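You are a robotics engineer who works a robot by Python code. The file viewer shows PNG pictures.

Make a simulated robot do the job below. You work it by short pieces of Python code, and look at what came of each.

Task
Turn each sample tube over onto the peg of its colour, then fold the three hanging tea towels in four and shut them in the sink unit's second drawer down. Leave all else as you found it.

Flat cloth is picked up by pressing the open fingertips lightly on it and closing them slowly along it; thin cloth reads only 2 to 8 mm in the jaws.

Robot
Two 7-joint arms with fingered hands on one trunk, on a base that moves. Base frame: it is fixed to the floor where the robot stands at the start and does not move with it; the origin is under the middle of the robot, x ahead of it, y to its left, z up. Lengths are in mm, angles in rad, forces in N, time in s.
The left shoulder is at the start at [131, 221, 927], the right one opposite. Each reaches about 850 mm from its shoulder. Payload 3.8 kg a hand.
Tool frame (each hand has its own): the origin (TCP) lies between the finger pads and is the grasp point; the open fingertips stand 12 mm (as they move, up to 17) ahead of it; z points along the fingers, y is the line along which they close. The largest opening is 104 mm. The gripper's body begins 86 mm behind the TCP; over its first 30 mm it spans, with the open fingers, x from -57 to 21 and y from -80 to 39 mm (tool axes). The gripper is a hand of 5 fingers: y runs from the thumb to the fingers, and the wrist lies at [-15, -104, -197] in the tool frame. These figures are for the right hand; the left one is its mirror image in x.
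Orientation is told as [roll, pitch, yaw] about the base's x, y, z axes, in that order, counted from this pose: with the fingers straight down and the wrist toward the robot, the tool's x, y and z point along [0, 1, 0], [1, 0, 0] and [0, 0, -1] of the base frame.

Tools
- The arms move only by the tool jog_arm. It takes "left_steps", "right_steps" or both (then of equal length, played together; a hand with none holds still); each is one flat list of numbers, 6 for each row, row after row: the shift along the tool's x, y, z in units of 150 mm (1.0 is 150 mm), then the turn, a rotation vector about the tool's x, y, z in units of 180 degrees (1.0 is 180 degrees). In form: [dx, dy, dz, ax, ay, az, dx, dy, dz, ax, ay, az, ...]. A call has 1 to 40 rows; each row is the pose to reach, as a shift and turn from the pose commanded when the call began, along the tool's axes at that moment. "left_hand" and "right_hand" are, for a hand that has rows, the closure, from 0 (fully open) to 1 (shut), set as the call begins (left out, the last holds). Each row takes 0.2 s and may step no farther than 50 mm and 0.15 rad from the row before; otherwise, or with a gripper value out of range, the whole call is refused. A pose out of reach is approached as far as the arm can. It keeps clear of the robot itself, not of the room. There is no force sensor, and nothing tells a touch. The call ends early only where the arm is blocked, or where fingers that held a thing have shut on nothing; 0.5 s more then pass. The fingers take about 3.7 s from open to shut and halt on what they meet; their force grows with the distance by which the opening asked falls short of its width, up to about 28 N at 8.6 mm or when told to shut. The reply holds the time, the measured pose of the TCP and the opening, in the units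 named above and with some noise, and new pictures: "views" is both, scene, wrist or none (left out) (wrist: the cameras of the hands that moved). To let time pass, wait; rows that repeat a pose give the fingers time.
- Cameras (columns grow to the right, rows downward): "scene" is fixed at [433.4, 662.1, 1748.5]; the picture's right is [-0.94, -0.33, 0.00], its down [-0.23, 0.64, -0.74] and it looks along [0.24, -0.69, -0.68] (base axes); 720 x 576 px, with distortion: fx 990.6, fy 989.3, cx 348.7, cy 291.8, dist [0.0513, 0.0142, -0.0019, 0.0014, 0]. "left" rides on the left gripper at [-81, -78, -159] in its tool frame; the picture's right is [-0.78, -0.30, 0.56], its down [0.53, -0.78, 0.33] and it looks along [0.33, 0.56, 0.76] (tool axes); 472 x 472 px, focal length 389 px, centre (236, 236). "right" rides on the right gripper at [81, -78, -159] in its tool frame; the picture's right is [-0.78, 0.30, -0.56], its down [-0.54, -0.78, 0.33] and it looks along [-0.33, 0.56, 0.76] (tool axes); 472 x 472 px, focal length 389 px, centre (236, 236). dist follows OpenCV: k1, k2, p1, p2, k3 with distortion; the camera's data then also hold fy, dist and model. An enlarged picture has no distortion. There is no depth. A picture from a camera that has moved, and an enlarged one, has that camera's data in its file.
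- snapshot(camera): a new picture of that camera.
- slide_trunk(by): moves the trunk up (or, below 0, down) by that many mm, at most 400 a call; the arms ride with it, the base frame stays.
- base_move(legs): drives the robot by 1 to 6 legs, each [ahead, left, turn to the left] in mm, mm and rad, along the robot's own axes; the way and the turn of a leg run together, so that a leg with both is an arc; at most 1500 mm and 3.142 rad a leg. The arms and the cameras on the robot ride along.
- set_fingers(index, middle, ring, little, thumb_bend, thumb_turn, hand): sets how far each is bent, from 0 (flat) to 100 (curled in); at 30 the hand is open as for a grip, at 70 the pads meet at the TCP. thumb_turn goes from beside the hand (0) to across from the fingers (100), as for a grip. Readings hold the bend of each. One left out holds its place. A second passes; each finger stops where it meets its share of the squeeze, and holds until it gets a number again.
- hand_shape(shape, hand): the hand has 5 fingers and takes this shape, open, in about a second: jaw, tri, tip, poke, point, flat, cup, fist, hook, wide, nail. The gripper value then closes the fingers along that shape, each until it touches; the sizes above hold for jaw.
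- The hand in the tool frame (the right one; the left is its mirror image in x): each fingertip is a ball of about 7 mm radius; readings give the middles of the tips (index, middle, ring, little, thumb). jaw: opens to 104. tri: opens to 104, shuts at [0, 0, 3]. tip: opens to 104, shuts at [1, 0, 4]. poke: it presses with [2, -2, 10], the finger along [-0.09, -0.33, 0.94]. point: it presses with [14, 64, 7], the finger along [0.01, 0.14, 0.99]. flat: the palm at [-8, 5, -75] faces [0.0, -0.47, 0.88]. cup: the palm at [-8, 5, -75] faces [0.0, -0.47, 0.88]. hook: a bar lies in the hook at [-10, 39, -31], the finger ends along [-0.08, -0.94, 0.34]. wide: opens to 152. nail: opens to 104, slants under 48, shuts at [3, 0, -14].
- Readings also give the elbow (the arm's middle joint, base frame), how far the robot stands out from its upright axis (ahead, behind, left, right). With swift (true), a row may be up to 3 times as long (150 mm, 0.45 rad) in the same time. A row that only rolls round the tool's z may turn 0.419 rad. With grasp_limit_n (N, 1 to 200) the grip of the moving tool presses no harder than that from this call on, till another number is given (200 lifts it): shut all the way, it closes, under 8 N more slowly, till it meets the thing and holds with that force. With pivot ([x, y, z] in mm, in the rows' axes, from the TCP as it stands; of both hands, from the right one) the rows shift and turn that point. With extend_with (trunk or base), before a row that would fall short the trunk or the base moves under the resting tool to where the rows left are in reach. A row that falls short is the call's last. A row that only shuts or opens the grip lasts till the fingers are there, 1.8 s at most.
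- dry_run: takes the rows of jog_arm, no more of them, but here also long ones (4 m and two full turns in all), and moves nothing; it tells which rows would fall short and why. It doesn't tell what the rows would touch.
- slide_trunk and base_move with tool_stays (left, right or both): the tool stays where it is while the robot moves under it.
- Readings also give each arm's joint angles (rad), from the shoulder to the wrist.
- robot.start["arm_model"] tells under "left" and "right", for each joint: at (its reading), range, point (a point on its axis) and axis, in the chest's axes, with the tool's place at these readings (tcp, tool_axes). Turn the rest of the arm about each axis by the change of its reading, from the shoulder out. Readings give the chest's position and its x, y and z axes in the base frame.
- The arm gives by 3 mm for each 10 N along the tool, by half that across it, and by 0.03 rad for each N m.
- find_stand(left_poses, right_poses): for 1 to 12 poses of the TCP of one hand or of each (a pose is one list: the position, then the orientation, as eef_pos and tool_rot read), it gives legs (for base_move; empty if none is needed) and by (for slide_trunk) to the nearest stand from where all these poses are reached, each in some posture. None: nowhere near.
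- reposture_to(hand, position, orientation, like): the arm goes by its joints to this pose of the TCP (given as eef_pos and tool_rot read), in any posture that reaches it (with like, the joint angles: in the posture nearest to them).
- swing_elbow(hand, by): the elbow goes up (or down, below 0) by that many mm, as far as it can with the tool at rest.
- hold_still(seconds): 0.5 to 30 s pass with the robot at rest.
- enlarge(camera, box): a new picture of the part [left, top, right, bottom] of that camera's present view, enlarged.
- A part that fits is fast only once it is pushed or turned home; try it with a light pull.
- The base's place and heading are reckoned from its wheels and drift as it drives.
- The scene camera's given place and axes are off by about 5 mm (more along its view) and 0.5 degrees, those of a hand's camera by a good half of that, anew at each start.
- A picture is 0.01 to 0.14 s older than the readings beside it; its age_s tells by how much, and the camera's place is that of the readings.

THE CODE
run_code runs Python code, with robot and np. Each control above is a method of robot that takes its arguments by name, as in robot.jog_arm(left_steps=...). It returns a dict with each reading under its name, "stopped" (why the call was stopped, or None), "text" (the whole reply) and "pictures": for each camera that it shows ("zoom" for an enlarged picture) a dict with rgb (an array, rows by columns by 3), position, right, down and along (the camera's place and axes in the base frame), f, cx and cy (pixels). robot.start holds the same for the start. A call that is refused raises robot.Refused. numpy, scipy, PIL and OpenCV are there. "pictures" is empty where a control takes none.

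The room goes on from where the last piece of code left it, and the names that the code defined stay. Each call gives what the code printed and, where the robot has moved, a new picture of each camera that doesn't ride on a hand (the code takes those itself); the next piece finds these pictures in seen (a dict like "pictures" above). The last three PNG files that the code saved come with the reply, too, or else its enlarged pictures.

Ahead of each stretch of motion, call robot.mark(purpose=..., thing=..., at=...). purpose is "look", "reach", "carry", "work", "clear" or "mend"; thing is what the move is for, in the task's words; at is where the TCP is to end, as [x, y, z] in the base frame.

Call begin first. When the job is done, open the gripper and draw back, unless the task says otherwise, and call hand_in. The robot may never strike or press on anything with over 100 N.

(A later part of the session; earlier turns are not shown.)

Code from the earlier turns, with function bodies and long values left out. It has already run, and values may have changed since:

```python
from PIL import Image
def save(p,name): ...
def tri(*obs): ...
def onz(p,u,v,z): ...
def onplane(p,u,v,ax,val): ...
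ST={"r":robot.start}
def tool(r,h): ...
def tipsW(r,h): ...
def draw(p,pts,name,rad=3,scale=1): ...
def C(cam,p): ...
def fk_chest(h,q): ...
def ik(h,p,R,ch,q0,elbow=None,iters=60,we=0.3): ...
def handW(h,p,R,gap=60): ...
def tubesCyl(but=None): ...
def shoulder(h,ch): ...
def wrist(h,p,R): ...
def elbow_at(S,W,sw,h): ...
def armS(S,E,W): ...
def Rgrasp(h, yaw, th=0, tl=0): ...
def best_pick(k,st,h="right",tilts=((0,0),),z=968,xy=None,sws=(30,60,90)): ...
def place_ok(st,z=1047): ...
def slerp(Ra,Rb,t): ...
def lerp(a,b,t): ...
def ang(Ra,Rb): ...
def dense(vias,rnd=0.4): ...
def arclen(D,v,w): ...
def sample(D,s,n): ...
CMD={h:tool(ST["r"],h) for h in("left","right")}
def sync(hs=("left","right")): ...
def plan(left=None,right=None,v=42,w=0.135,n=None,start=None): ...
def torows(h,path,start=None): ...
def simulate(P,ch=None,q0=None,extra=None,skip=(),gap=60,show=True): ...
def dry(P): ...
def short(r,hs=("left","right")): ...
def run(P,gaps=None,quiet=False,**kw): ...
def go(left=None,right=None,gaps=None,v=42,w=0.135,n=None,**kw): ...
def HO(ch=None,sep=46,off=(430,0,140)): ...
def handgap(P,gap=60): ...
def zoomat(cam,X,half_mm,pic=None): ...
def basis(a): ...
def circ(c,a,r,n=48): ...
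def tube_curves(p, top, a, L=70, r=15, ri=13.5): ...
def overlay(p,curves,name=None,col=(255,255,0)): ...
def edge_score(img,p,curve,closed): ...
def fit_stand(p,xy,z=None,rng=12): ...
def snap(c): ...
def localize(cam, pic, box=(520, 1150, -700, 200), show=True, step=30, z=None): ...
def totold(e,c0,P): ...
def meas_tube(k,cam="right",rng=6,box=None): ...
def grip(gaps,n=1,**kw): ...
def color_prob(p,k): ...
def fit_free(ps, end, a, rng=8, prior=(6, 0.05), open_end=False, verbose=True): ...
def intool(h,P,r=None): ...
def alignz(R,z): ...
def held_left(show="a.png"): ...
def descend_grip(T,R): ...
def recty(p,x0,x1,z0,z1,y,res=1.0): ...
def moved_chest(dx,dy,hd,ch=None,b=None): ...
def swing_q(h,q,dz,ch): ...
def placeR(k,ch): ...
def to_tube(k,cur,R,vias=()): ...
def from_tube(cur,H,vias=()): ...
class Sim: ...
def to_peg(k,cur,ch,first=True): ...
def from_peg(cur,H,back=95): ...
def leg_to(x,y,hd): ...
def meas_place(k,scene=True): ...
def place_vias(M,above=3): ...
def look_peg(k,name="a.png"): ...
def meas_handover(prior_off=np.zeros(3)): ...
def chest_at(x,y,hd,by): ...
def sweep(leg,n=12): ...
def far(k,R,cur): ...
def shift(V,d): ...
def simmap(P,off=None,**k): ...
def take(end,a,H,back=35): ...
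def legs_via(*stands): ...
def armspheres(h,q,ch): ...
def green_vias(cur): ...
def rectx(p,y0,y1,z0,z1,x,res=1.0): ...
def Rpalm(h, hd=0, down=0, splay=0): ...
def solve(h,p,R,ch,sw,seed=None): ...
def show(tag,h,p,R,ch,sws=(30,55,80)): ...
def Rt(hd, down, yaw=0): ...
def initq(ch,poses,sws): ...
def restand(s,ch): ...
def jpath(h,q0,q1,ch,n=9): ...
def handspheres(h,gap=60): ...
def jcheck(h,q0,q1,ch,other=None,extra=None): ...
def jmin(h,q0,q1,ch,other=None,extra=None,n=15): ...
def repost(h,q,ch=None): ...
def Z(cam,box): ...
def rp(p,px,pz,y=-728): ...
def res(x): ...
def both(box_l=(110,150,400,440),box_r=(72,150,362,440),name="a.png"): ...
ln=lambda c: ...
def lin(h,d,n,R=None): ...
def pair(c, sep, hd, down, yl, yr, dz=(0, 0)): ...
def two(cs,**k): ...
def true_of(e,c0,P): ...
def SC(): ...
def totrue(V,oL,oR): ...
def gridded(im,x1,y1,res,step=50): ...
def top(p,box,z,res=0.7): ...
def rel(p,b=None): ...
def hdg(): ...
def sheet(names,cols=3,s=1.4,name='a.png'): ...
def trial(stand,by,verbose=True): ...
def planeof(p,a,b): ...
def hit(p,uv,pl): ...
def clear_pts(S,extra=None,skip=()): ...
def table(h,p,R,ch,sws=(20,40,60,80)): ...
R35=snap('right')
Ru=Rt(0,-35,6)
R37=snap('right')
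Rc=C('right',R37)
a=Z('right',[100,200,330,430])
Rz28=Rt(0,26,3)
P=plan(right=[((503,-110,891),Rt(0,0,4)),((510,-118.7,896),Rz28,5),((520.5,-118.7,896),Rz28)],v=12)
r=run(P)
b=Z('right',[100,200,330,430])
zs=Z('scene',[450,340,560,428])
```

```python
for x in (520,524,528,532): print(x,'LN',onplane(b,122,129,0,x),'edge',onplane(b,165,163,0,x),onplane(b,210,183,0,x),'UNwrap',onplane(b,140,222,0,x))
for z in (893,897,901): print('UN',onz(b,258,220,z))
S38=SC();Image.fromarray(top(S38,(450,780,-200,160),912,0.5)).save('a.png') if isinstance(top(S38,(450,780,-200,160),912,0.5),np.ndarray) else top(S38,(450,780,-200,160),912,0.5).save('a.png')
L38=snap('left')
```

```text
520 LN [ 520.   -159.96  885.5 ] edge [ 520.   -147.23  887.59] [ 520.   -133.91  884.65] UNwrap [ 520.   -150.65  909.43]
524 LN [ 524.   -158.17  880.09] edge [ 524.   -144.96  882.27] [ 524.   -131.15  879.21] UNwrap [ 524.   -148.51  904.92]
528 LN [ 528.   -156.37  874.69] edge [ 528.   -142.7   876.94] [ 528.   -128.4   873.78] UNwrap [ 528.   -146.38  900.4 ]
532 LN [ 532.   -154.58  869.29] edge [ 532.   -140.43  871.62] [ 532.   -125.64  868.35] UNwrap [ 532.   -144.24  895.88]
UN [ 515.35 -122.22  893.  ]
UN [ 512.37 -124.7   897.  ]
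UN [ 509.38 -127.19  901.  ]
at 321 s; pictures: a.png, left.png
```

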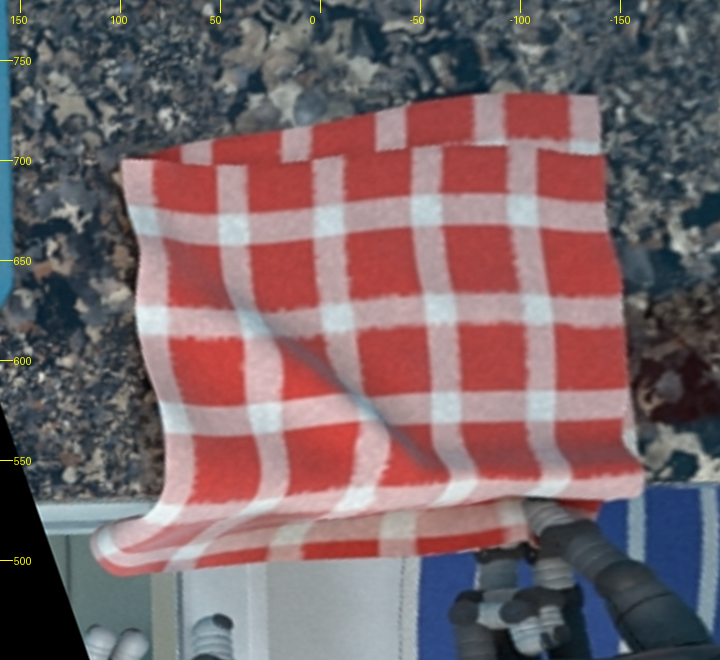

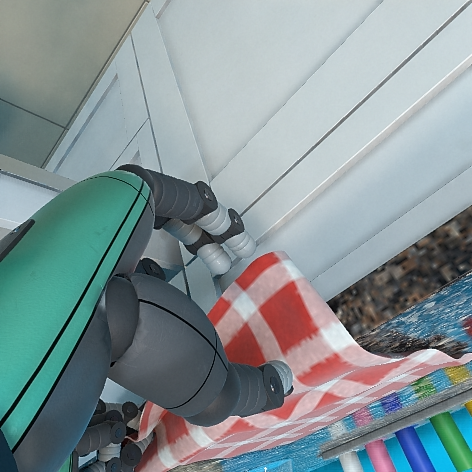

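```python
r=robot.set_fingers(index=47,middle=47,thumb_bend=70,hand="right");ST["r"]=r;short(r,["right"]);print(r["right_fingertips"],tipsW(r,'right')[[0,1,4]])
a=Z('right',[100,200,330,430])
tt=np.array(r["right_fingertips"][4]);print(tt)
save(a,'a.png')
```

```text
t 321.9 stopped None chest [-116.2, -124.0, 1118.1] base [-140.3, -123.5, 0.019]
   right [519.6, -118.0, 894.2] [-0.054, 1.108, 3.14] gap 4.8 elb [188.1, -354.0, 975.0] q [1.21, 0.134, -0.913, 1.377, 0.538, -1.62, -2.307]
[[8.6, 12.9, 6.7], [-10.1, 14.4, 4.7], [-24.9, -4.9, -66.2], [-36.8, -5.5, -69.9], [-0.5, -4.6, 2.7]] [[ 520.23 -126.23  879.46]
 [ 516.9  -107.66  879.46]
 [ 524.04 -117.36  897.12]]
[-0.5 -4.6  2.7]
at 322 s; pictures: scene, a.png
```

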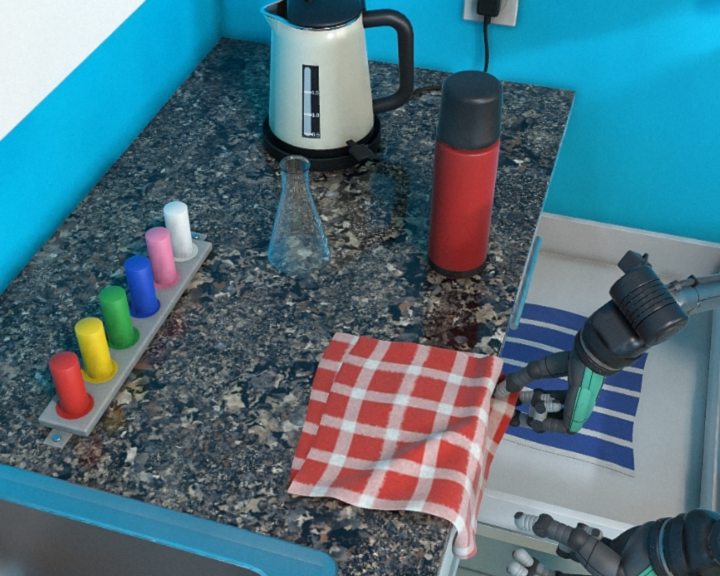

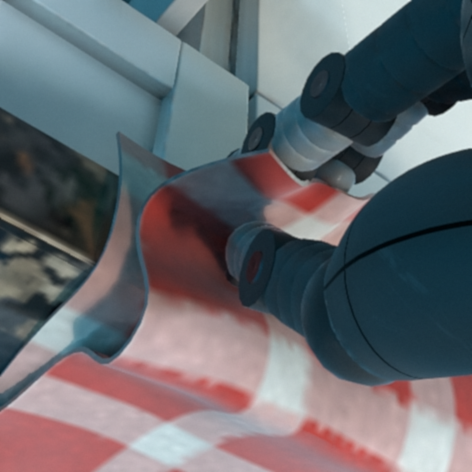

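```python
r=robot.hold_still(seconds=0.5);ST["r"]=r;short(r,["right"]);print(r["right_fingertips"],r["right_bend"],tipsW(r,'right')[[0,1,4]])
a=Z('right',[100,200,330,430]);Image.fromarray(np.asarray(a['rgb']).astype(np.uint8)).resize((944,944),Image.BICUBIC).save('a.png')
```

```text
t 323.4 stopped None chest [-116.3, -124.0, 1118.1] base [-140.4, -123.5, 0.019]
   right [519.6, -117.9, 894.3] [-0.054, 1.108, 3.14] gap 14.7 elb [188.1, -354.0, 975.0] q [1.21, 0.134, -0.913, 1.377, 0.538, -1.62, -2.307]
[[4.8, 23.3, 6.7], [-11.2, 35.8, 3.9], [-24.9, -4.9, -66.2], [-36.8, -5.5, -69.9], [-0.3, -5.9, 2.3]] [54.0, 48.0, 100.0, 100.0, 72.0, 100.0] [[ 515.41 -122.32  870.35]
 [ 506.58 -106.49  860.8 ]
 [ 524.28 -117.48  898.56]]
at 323 s; pictures: scene, a.png
```

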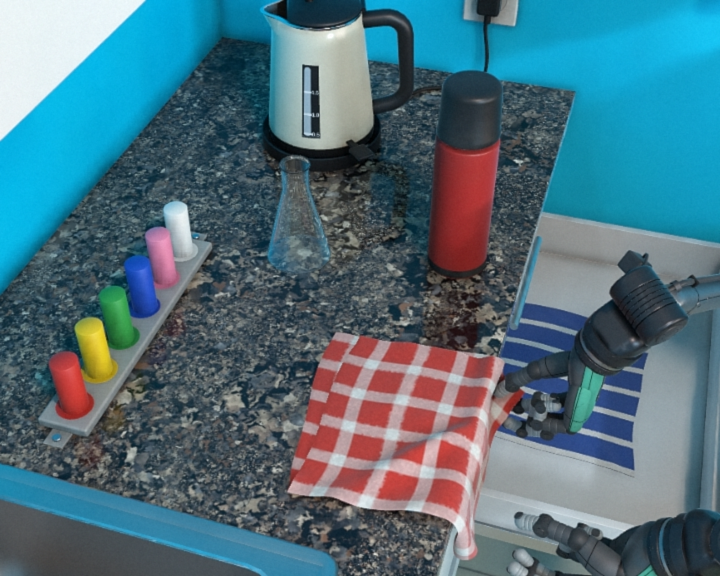

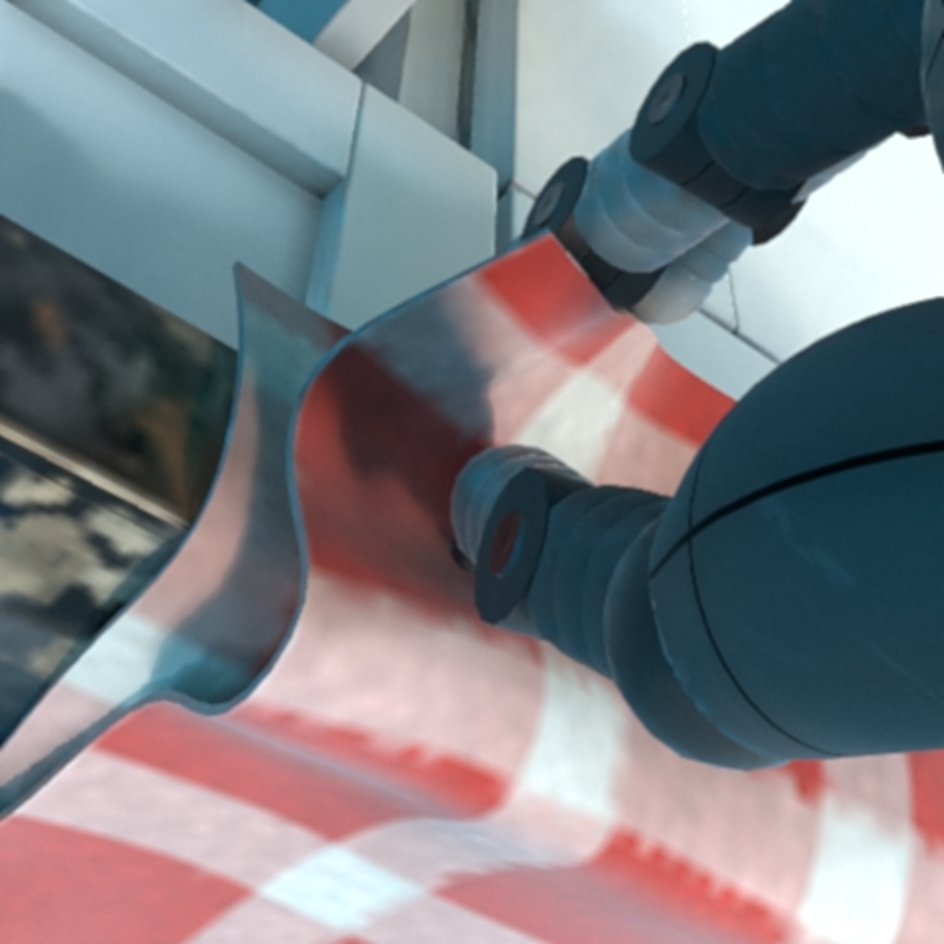

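```python
zs=Z('scene',[465,365,565,445]);draw(zs,tipsW(r,'right'),'a.png')
zl=Z('left',[80,385,160,465]);zr=Z('right',[205,225,285,305]);sheet([zl,zr],2,1.6,'b.png')
```

```text
at 324 s; pictures: a.png, b.png
```

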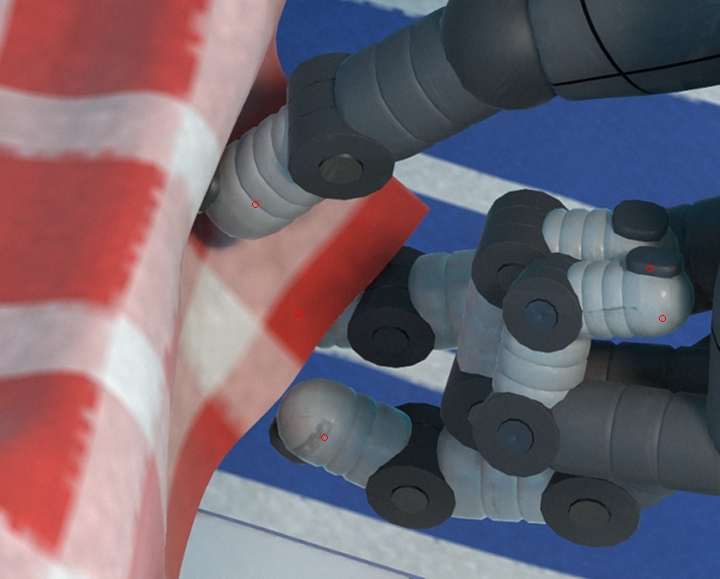

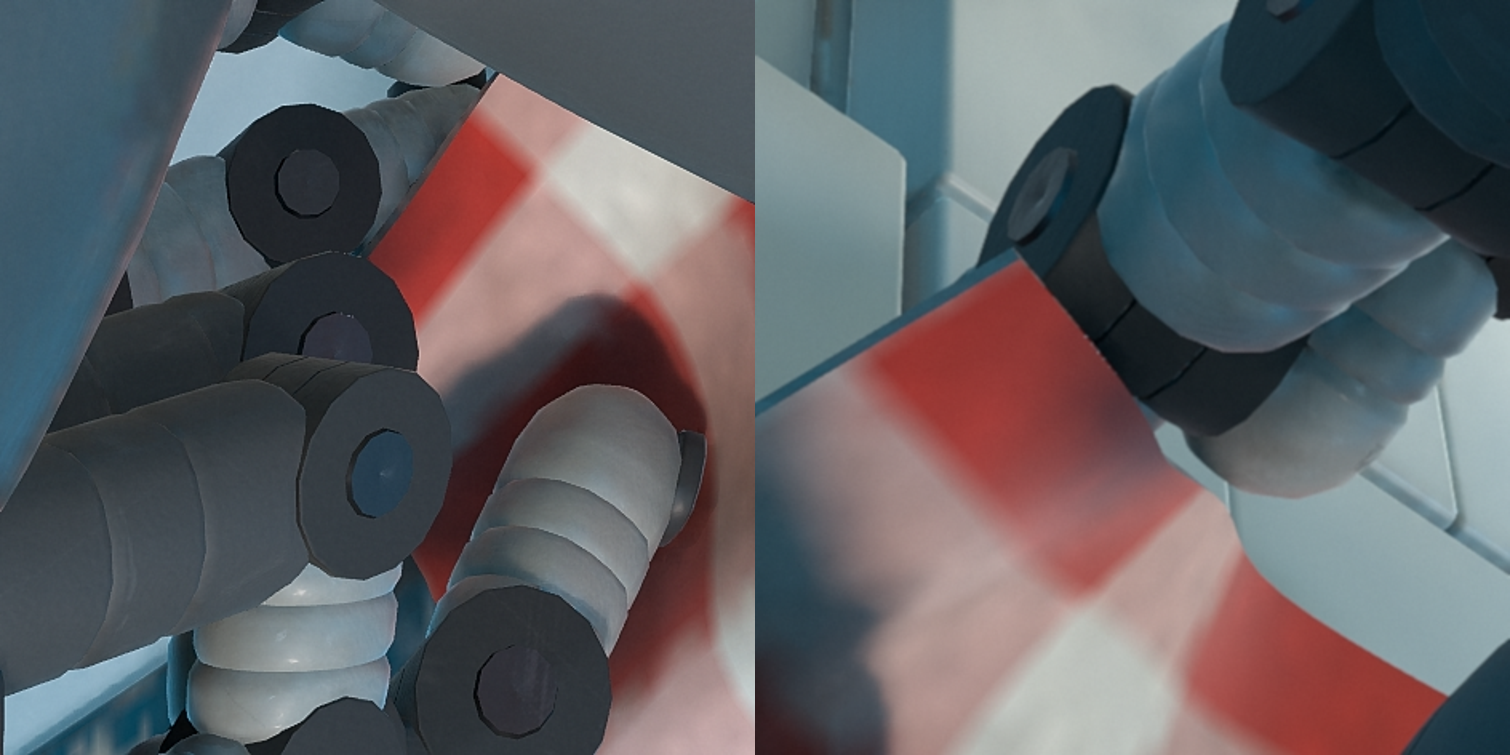

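```python
r=robot.set_fingers(index=44,middle=44,hand="right");ST["r"]=r;short(r,["right"]);print(r["right_fingertips"],r["right_bend"],tipsW(r,'right')[[0,1,4]])
a=Z('right',[100,200,330,430]);Image.fromarray(np.asarray(a['rgb']).astype(np.uint8)).resize((944,944),Image.BICUBIC).save('a.png')
zs=Z('scene',[465,365,565,445]);draw(zs,tipsW(r,'right'),'b.png')
```

```text
t 325.1 stopped None chest [-116.3, -124.0, 1118.1] base [-140.4, -123.5, 0.019]
   right [519.6, -117.8, 894.4] [-0.054, 1.108, 3.14] gap 29.4 elb [188.1, -354.0, 975.0] q [1.21, 0.134, -0.913, 1.377, 0.538, -1.62, -2.307]
[[4.5, 37.9, 6.9], [-11.2, 40.5, 3.6], [-24.9, -4.9, -66.2], [-36.8, -5.5, -69.9], [-0.3, -5.9, 2.3]] [44.0, 44.0, 100.0, 100.0, 72.0, 100.0] [[ 509.06 -121.9   857.3 ]
 [ 504.21 -106.4   856.83]
 [ 524.28 -117.38  898.66]]
at 325 s; pictures: scene, a.png, b.png
```

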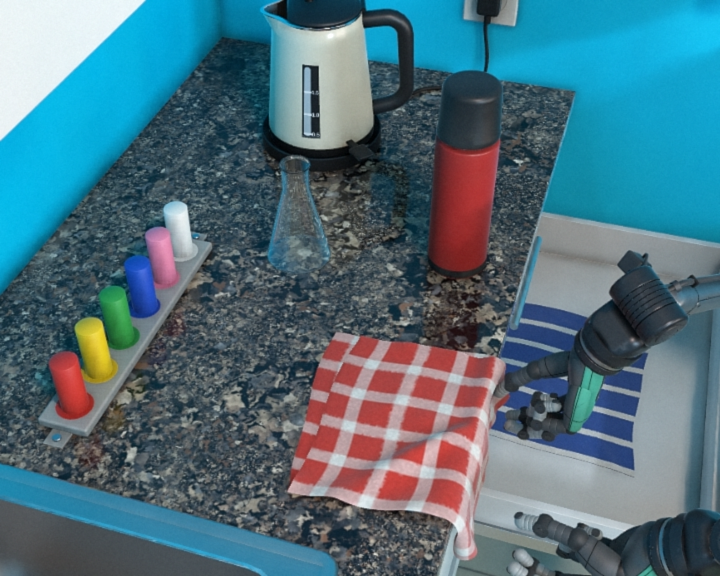

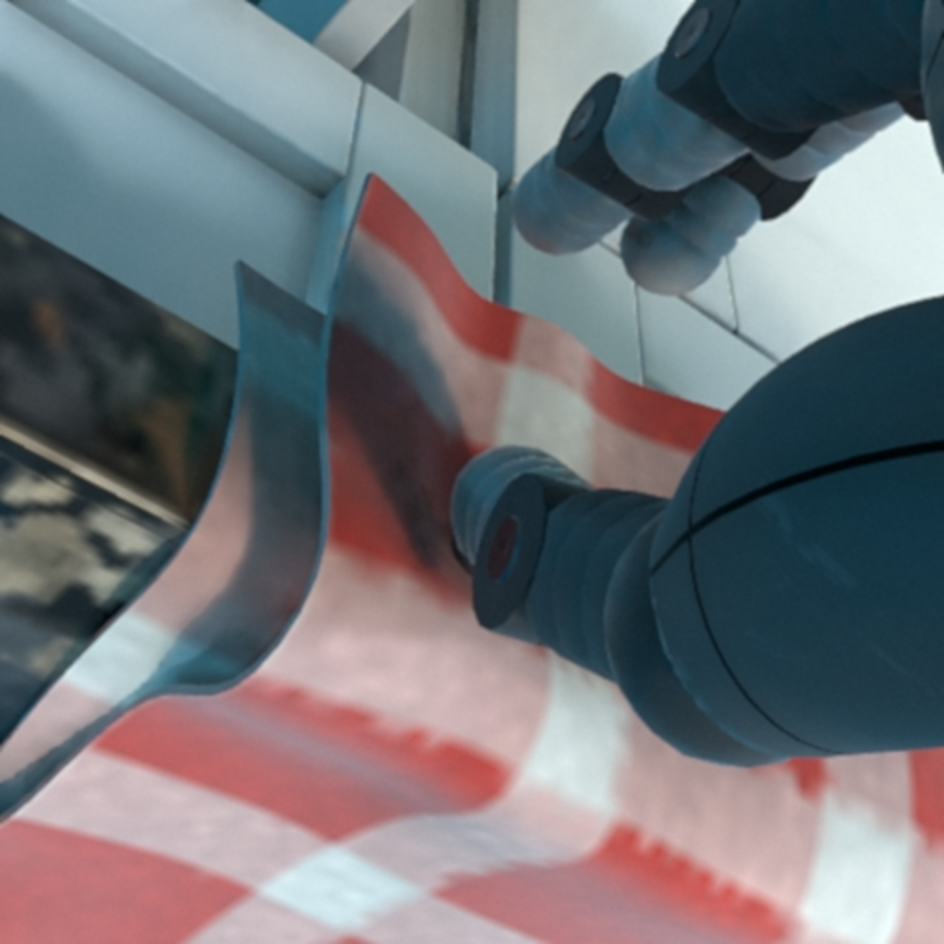

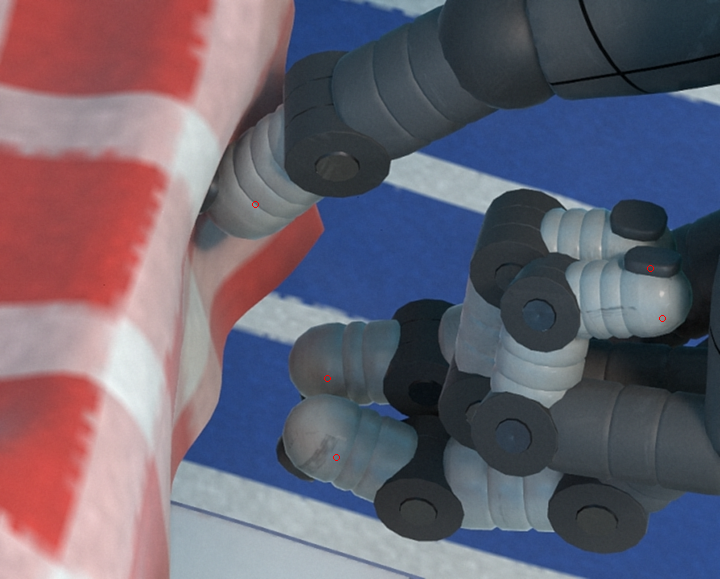

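```python
r=robot.set_fingers(index=40,middle=40,hand="right");ST["r"]=r
tt=np.array([-0.3,-5.9,2.3]);p0,R0_=CMD["right"];c0=p0+R0_@tt;print(c0)
c1=np.array([527.,c0[1],891.4]);path=[]
ts=np.cumsum([.5,.9,1,1,1,1,1,1,.9,.5]);ts/=ts[-1]
for t in ts:
    R=Rt(0,26-52*t,3+2*t);c=c0+(c1-c0)*np.array([min(1,2*t),1,t]);path.append((c-R@tt,R))
P={"right":path};simulate(P,gap=30);dry(P)
r=run(P);print(r["right_fingertips"],tipsW(r,'right')[[0,1,4]])
a=Z('right',[100,200,330,430]);Image.fromarray(np.asarray(a['rgb']).astype(np.uint8)).resize((944,944),Image.BICUBIC).save('a.png')
zs=Z('scene',[455,365,555,445]);draw(zs,tipsW(r,'right'),'b.png')
```

```text
[ 525.14 -118.28  900.3 ]
right 10 rows; hand (-6, 'slab:28', 0) arm (119, 'dfront:11', 9) err 0.0 jm 0.42 q [ 0.94  0.31 -1.21  1.53 -0.53 -1.04 -1.73] elbow [ 135. -403.  911.]
DRY: every row is in reach
t 328.7 stopped None chest [-116.0, -124.0, 1118.1] base [-140.3, -123.5, 0.019]
   right [526.8, -118.2, 882.2] [3.065, 1.12, 0.007] gap 38.4 elb [133.9, -401.8, 910.2] q [0.941, 0.311, -1.215, 1.527, -0.536, -1.038, -1.724]
[[6.4, 46.2, 4.6], [-12.0, 46.8, 4.0], [-24.9, -4.9, -66.2], [-36.8, -5.5, -69.9], [-1.0, -6.8, 3.7]] [[ 551.54 -124.06  842.83]
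 [ 549.87 -105.77  841.41]
 [ 527.08 -116.92  889.89]]
at 329 s; pictures: scene, a.png, b.png
```

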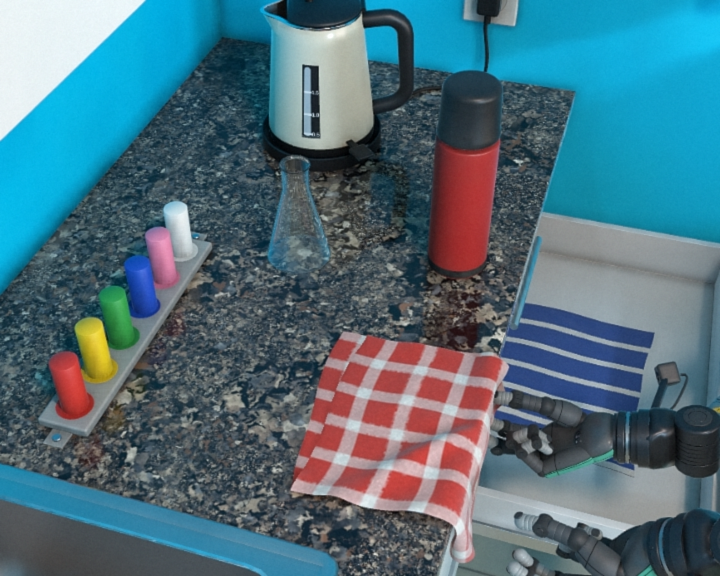

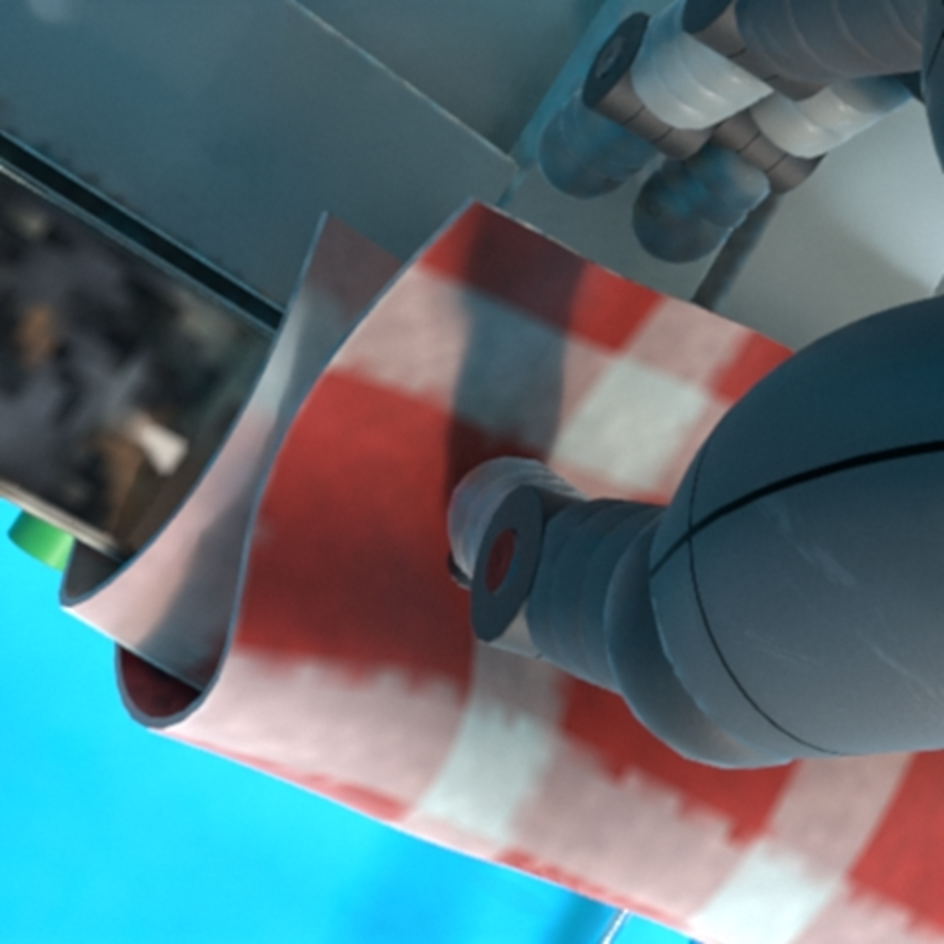

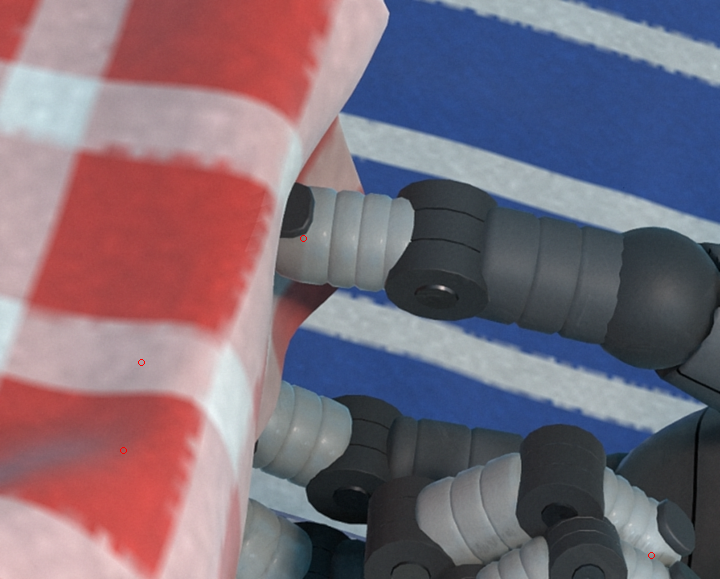

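```python
r=robot.set_fingers(index=76,middle=76,hand="right");ST["r"]=r;print(r["time"],r["right_fingertips"],r["right_bend"])
for k in range(4):
    if min(r["right_bend"][:2])>=68: break
    r=robot.hold_still(seconds=0.7);ST["r"]=r;print(r["time"],r["right_fingertips"],r["right_bend"])
short(r,["right"])
a=Z('right',[100,200,330,430]);Image.fromarray(np.asarray(a['rgb']).astype(np.uint8)).resize((944,944),Image.BICUBIC).save('a.png')
L39=snap('left')
```

```text
330.0 [[7.0, 17.8, 3.7], [-11.4, 21.0, 0.9], [-24.9, -4.9, -66.2], [-36.8, -5.5, -69.9], [-1.5, -6.7, 3.1]] [62.0, 61.0, 100.0, 100.0, 70.0, 100.0]
330.7 [[6.2, 6.0, -1.8], [-10.8, 9.3, -1.3], [-24.9, -4.9, -66.2], [-36.8, -5.5, -69.9], [-0.7, -8.8, 2.5]] [72.0, 71.0, 100.0, 100.0, 69.0, 100.0]
t 330.7 stopped None chest [-116.0, -124.0, 1118.1] base [-140.4, -123.5, 0.019]
   right [527.2, -118.2, 882.4] [3.065, 1.12, 0.007] gap 2.6 elb [133.9, -401.8, 910.2] q [0.941, 0.309, -1.213, 1.527, -0.534, -1.037, -1.726]
at 331 s; pictures: scene, a.png, left.png
```

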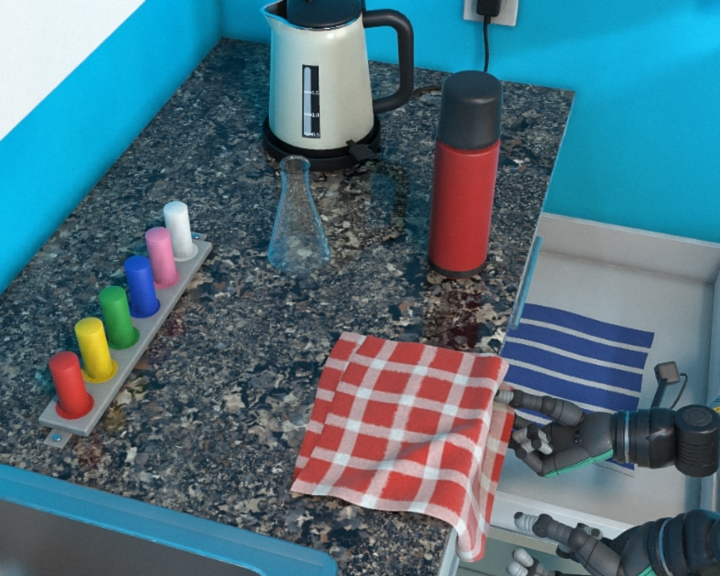

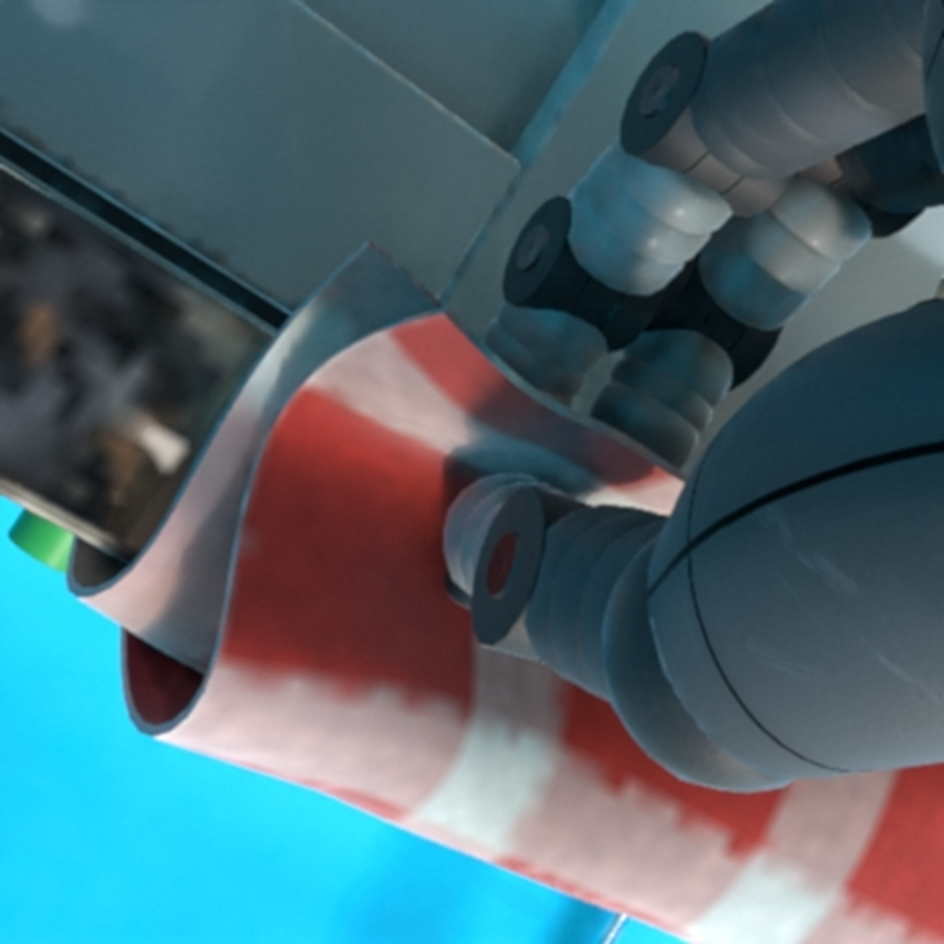

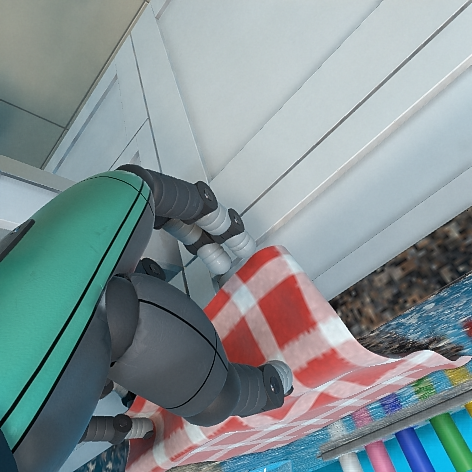

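```python
P=plan(right=[((512,-118,888),Rt(0,-15,6)),((497,-118,930),Rt(0,3,8))],left=[((452,66,858),Rt(0,-8,-22))],v=18)
simulate(P,gap=56);print(handgap(P,50));o=dry(P)
if "every row" in o["text"]:
    robot.mark(purpose="reach",thing="red tea towel's fold end",at=[495.,55.,875.])
    r=run(P)
    L40=snap('left');R40=snap('right');zs2=Z('scene',[410,480,530,576]);draw(zs2,tipsW(r,'left'),'a.png');print(tipsW(r,'left'),r['right_fingertips'])
```

```text
left 6 rows; hand (68, 'slab:28', 0) arm (246, 'slab:13', 3) err 3.5 jm 0.03 q [ 0.66  1.05 -0.87  2.03 -2.83  0.62  0.78] elbow [  5. 342. 973.]
right 6 rows; hand (14, 'cab:15', 0) arm (121, 'dfront:6', 0) err 0.0 jm 0.58 q [ 1.08  0.33 -1.03  1.77  0.25 -1.42 -2.18] elbow [ 162. -411.  947.]
(95, 0)
DRY: every row is in reach
t 334.1 stopped None chest [-115.9, -123.9, 1118.6] base [-140.4, -123.5, 0.019]
   left [452.7, 66.2, 856.1] [-2.775, 1.436, -0.016] gap 53.8 elb [8.9, 345.0, 981.1] q [0.712, 1.066, -0.939, 2.03, -2.85, 0.606, 0.827]
   right [498.4, -117.7, 927.6] [-0.187, 1.511, 3.095] gap 1.3 elb [163.0, -410.9, 949.1] q [1.089, 0.337, -1.031, 1.765, 0.258, -1.415, -2.178]
[[465.13  72.42 823.36]
 [457.57  56.26 821.16]
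 [391.49  63.32 854.47]
 [381.07  55.23 855.7 ]
 [450.4   65.27 891.72]] [[5.5, -0.5, -3.5], [-10.2, -1.6, -6.3], [-24.9, -4.9, -66.2], [-36.8, -5.5, -69.9], [-1.3, -15.2, 4.1]]
at 334 s; pictures: scene, left.png, right.png, a.png
```

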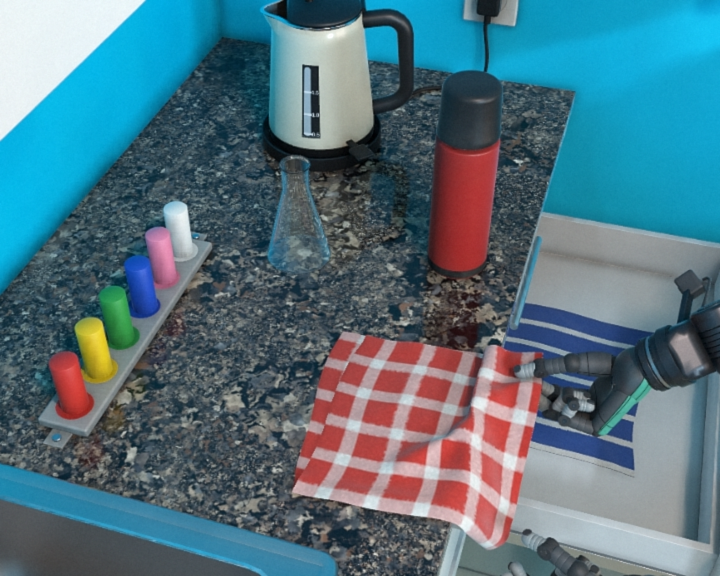

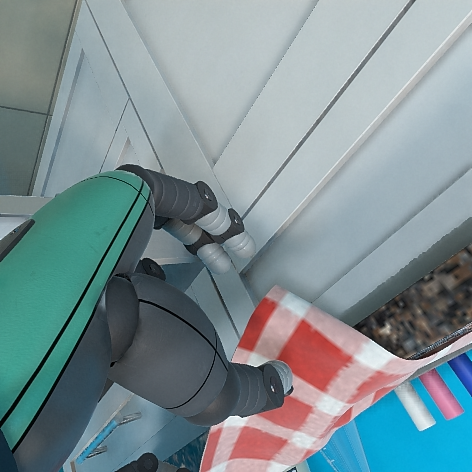

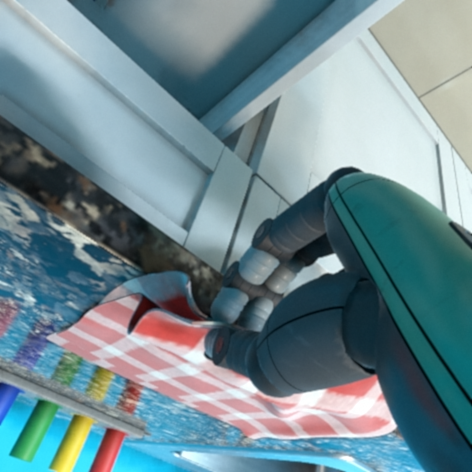

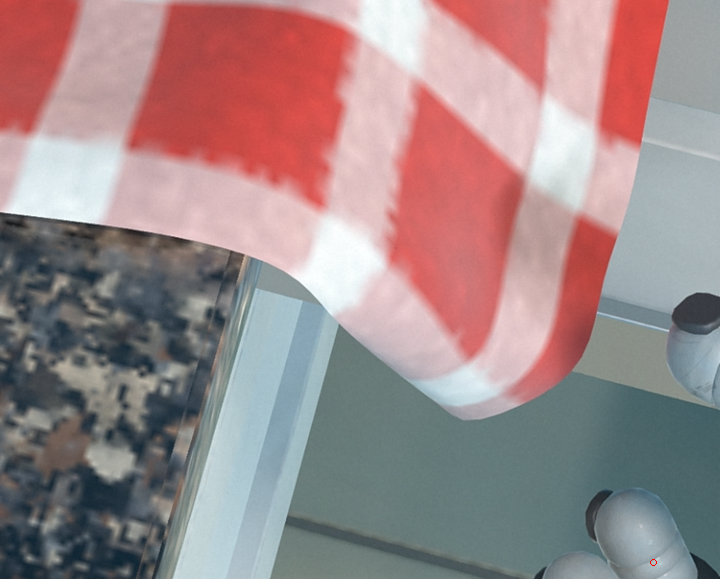

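```python
zl=Z('left',[170,240,400,470]);Image.fromarray(np.asarray(zl['rgb']).astype(np.uint8)).resize((944,944),Image.BICUBIC).save('a.png')
zr=Z('right',[90,220,270,400]);Image.fromarray(np.asarray(zr['rgb']).astype(np.uint8)).resize((944,944),Image.BICUBIC).save('b.png')
Lc=C('left',L40)
print(tri((Lc,275,287),(zs2,468,420)))
print(tri((Lc,252,312),(zs2,560,380)))
```

```text
(array([494.23,  51.64, 840.07]), [0.5, 0.5])
(array([479.46,  41.75, 847.84]), [1.3, 1.3])
at 334 s; pictures: a.png, b.png
```

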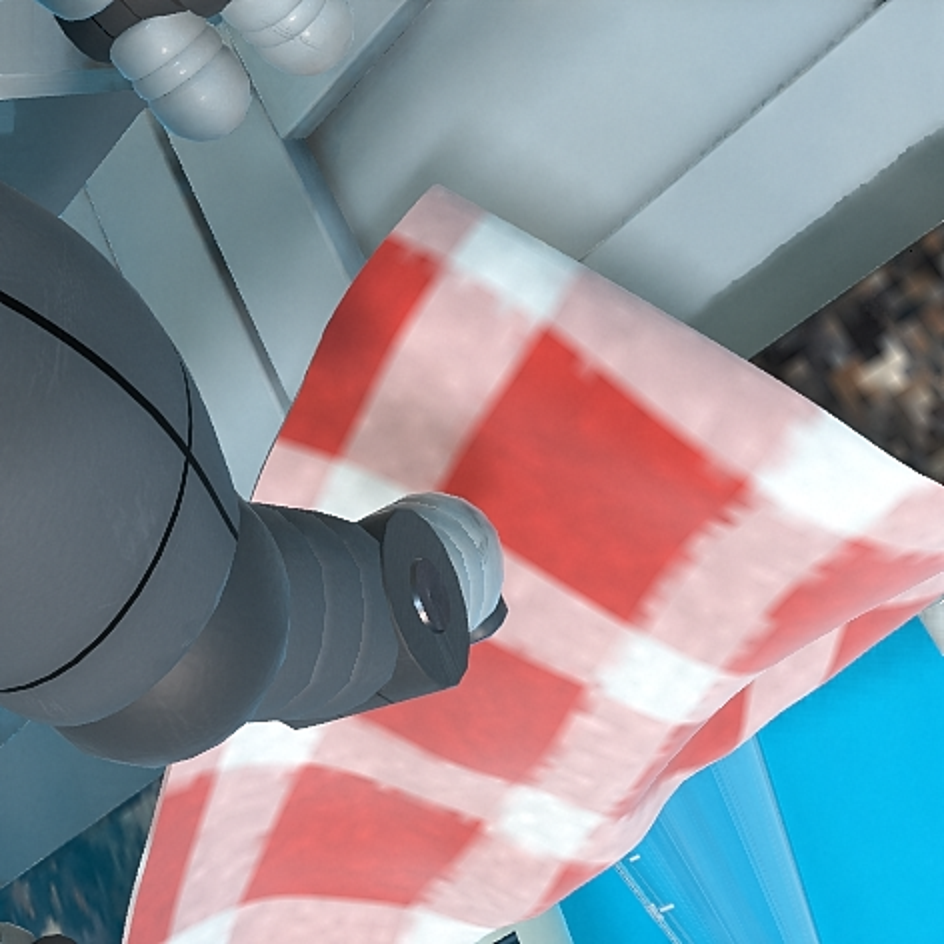

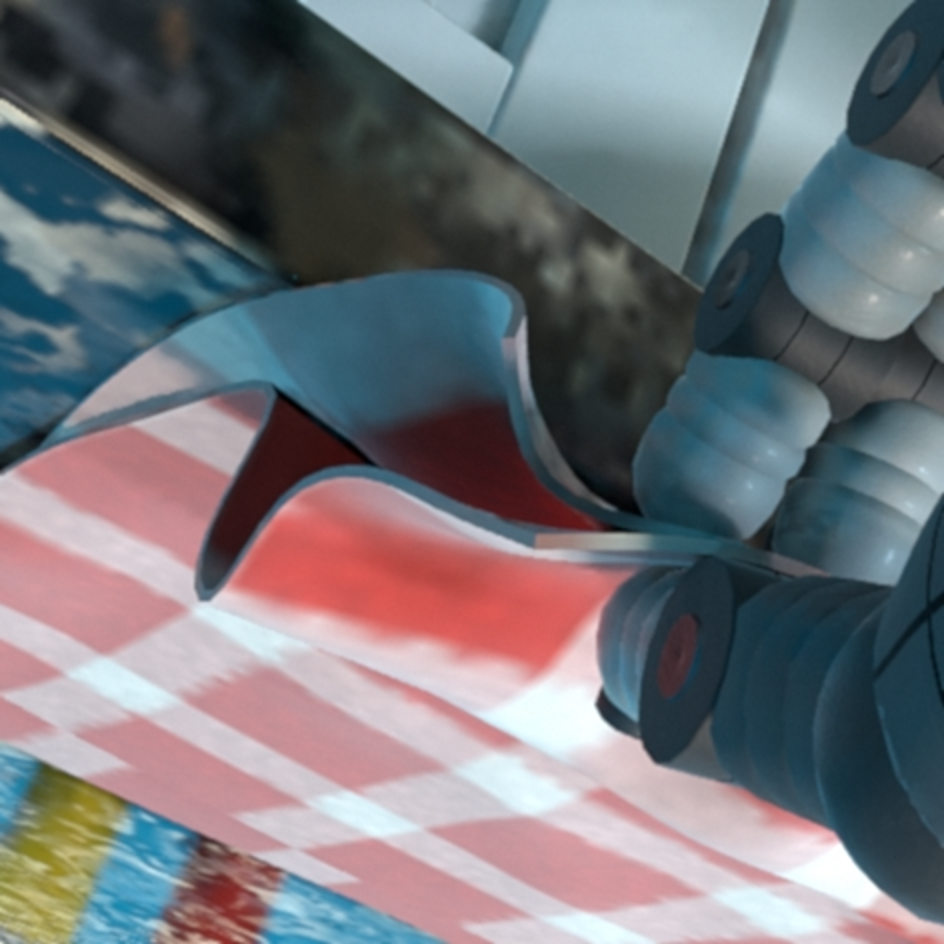

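```python
for pit,yw in((-8,-24),(-4,-22),(0,-20),(3,-18)):
    Rl=Rt(0,pit,yw);P=plan(left=[((497,42,859),Rl,10),((503,38,870),Rl)],v=16);print(pit,yw,end=' ');simulate(P,gap=54);o=dry(P)
    if "every row" in o["text"]: break
print(handgap({"left":P["left"],"right":[CMD["right"]]*len(P["left"])},54))
if "every row" in o["text"]:
    r=run(P);print(tipsW(r,'left')[[0,1,4]])
    a=Z('left',[150,190,380,420]);Image.fromarray(np.asarray(a['rgb']).astype(np.uint8)).resize((944,944),Image.BICUBIC).save('a.png')
```

```text
-8 -24 left 6 rows; hand (25, 'slab:28', 5) arm (194, 'slab:13', 5) err 0.5 jm 0.03 q [ 0.87  0.91 -0.99  1.86 -2.7   0.63  0.65] elbow [ 52. 316. 967.]
DRY: every row is in reach
(93, 5)
t 335.9 stopped None chest [-115.9, -123.9, 1118.6] base [-140.4, -123.5, 0.019]
   left [502.9, 38.3, 868.3] [-2.722, 1.438, 0.0] gap 53.8 elb [53.0, 315.9, 969.1] q [0.878, 0.909, -0.998, 1.857, -2.697, 0.627, 0.653]
[[515.49  44.3  835.58]
 [507.34  28.44 833.28]
 [500.63  37.2  903.91]]
at 336 s; pictures: scene, a.png
```

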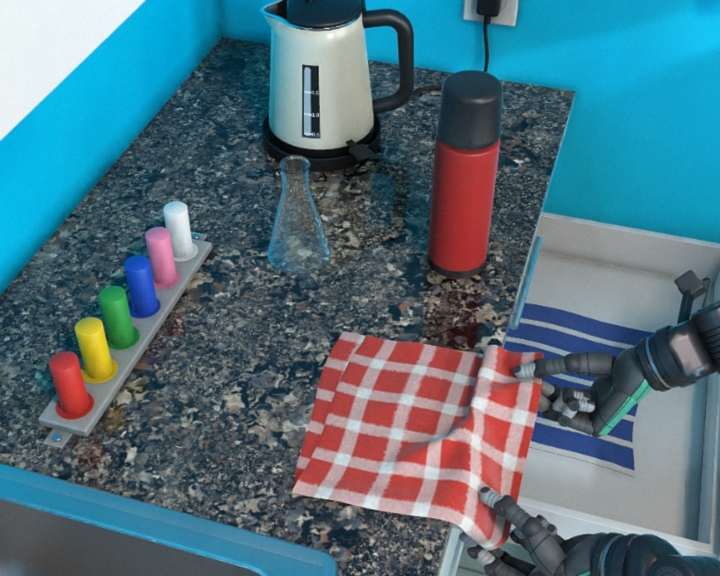

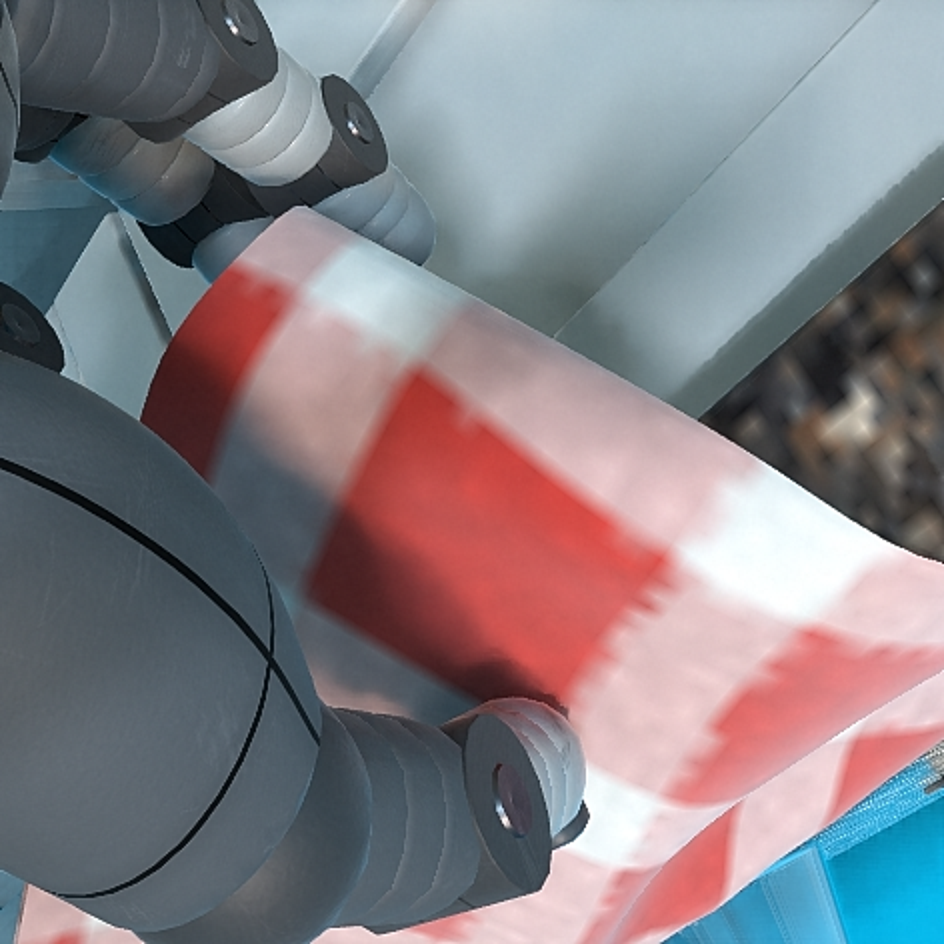

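```python
r=run({"left":lin("left",(-6,3,0),3)},gaps={"left":0},quiet=True,grasp_limit_n=14)
r=grip({"left":0})
a=Z('left',[150,190,380,420]);Image.fromarray(np.asarray(a['rgb']).astype(np.uint8)).resize((944,944),Image.BICUBIC).save('a.png')
zs=Z('scene',[400,320,600,576]);draw(zs,tipsW(r,'left'),'b.png');short(r)
```

```text
t 337.8 None {'left': (0.0, [[-10.0, 3.0, 4.0], [9.0, 4.0, 4.0], [-0.0, -12.0, 3.0]])}
t 337.8 stopped None chest [-115.9, -123.9, 1118.6] base [-140.4, -123.5, 0.019]
   left [497.5, 40.9, 867.7] [-2.725, 1.438, 0.0] gap 0.0 elb [47.9, 319.9, 969.9] q [0.862, 0.927, -0.991, 1.878, -2.704, 0.623, 0.661]
   right [498.4, -117.4, 927.5] [-0.194, 1.513, 3.088] gap 1.3 elb [163.0, -411.1, 947.8] q [1.089, 0.335, -1.033, 1.766, 0.255, -1.414, -2.175]
at 338 s; pictures: scene, a.png, b.png
```

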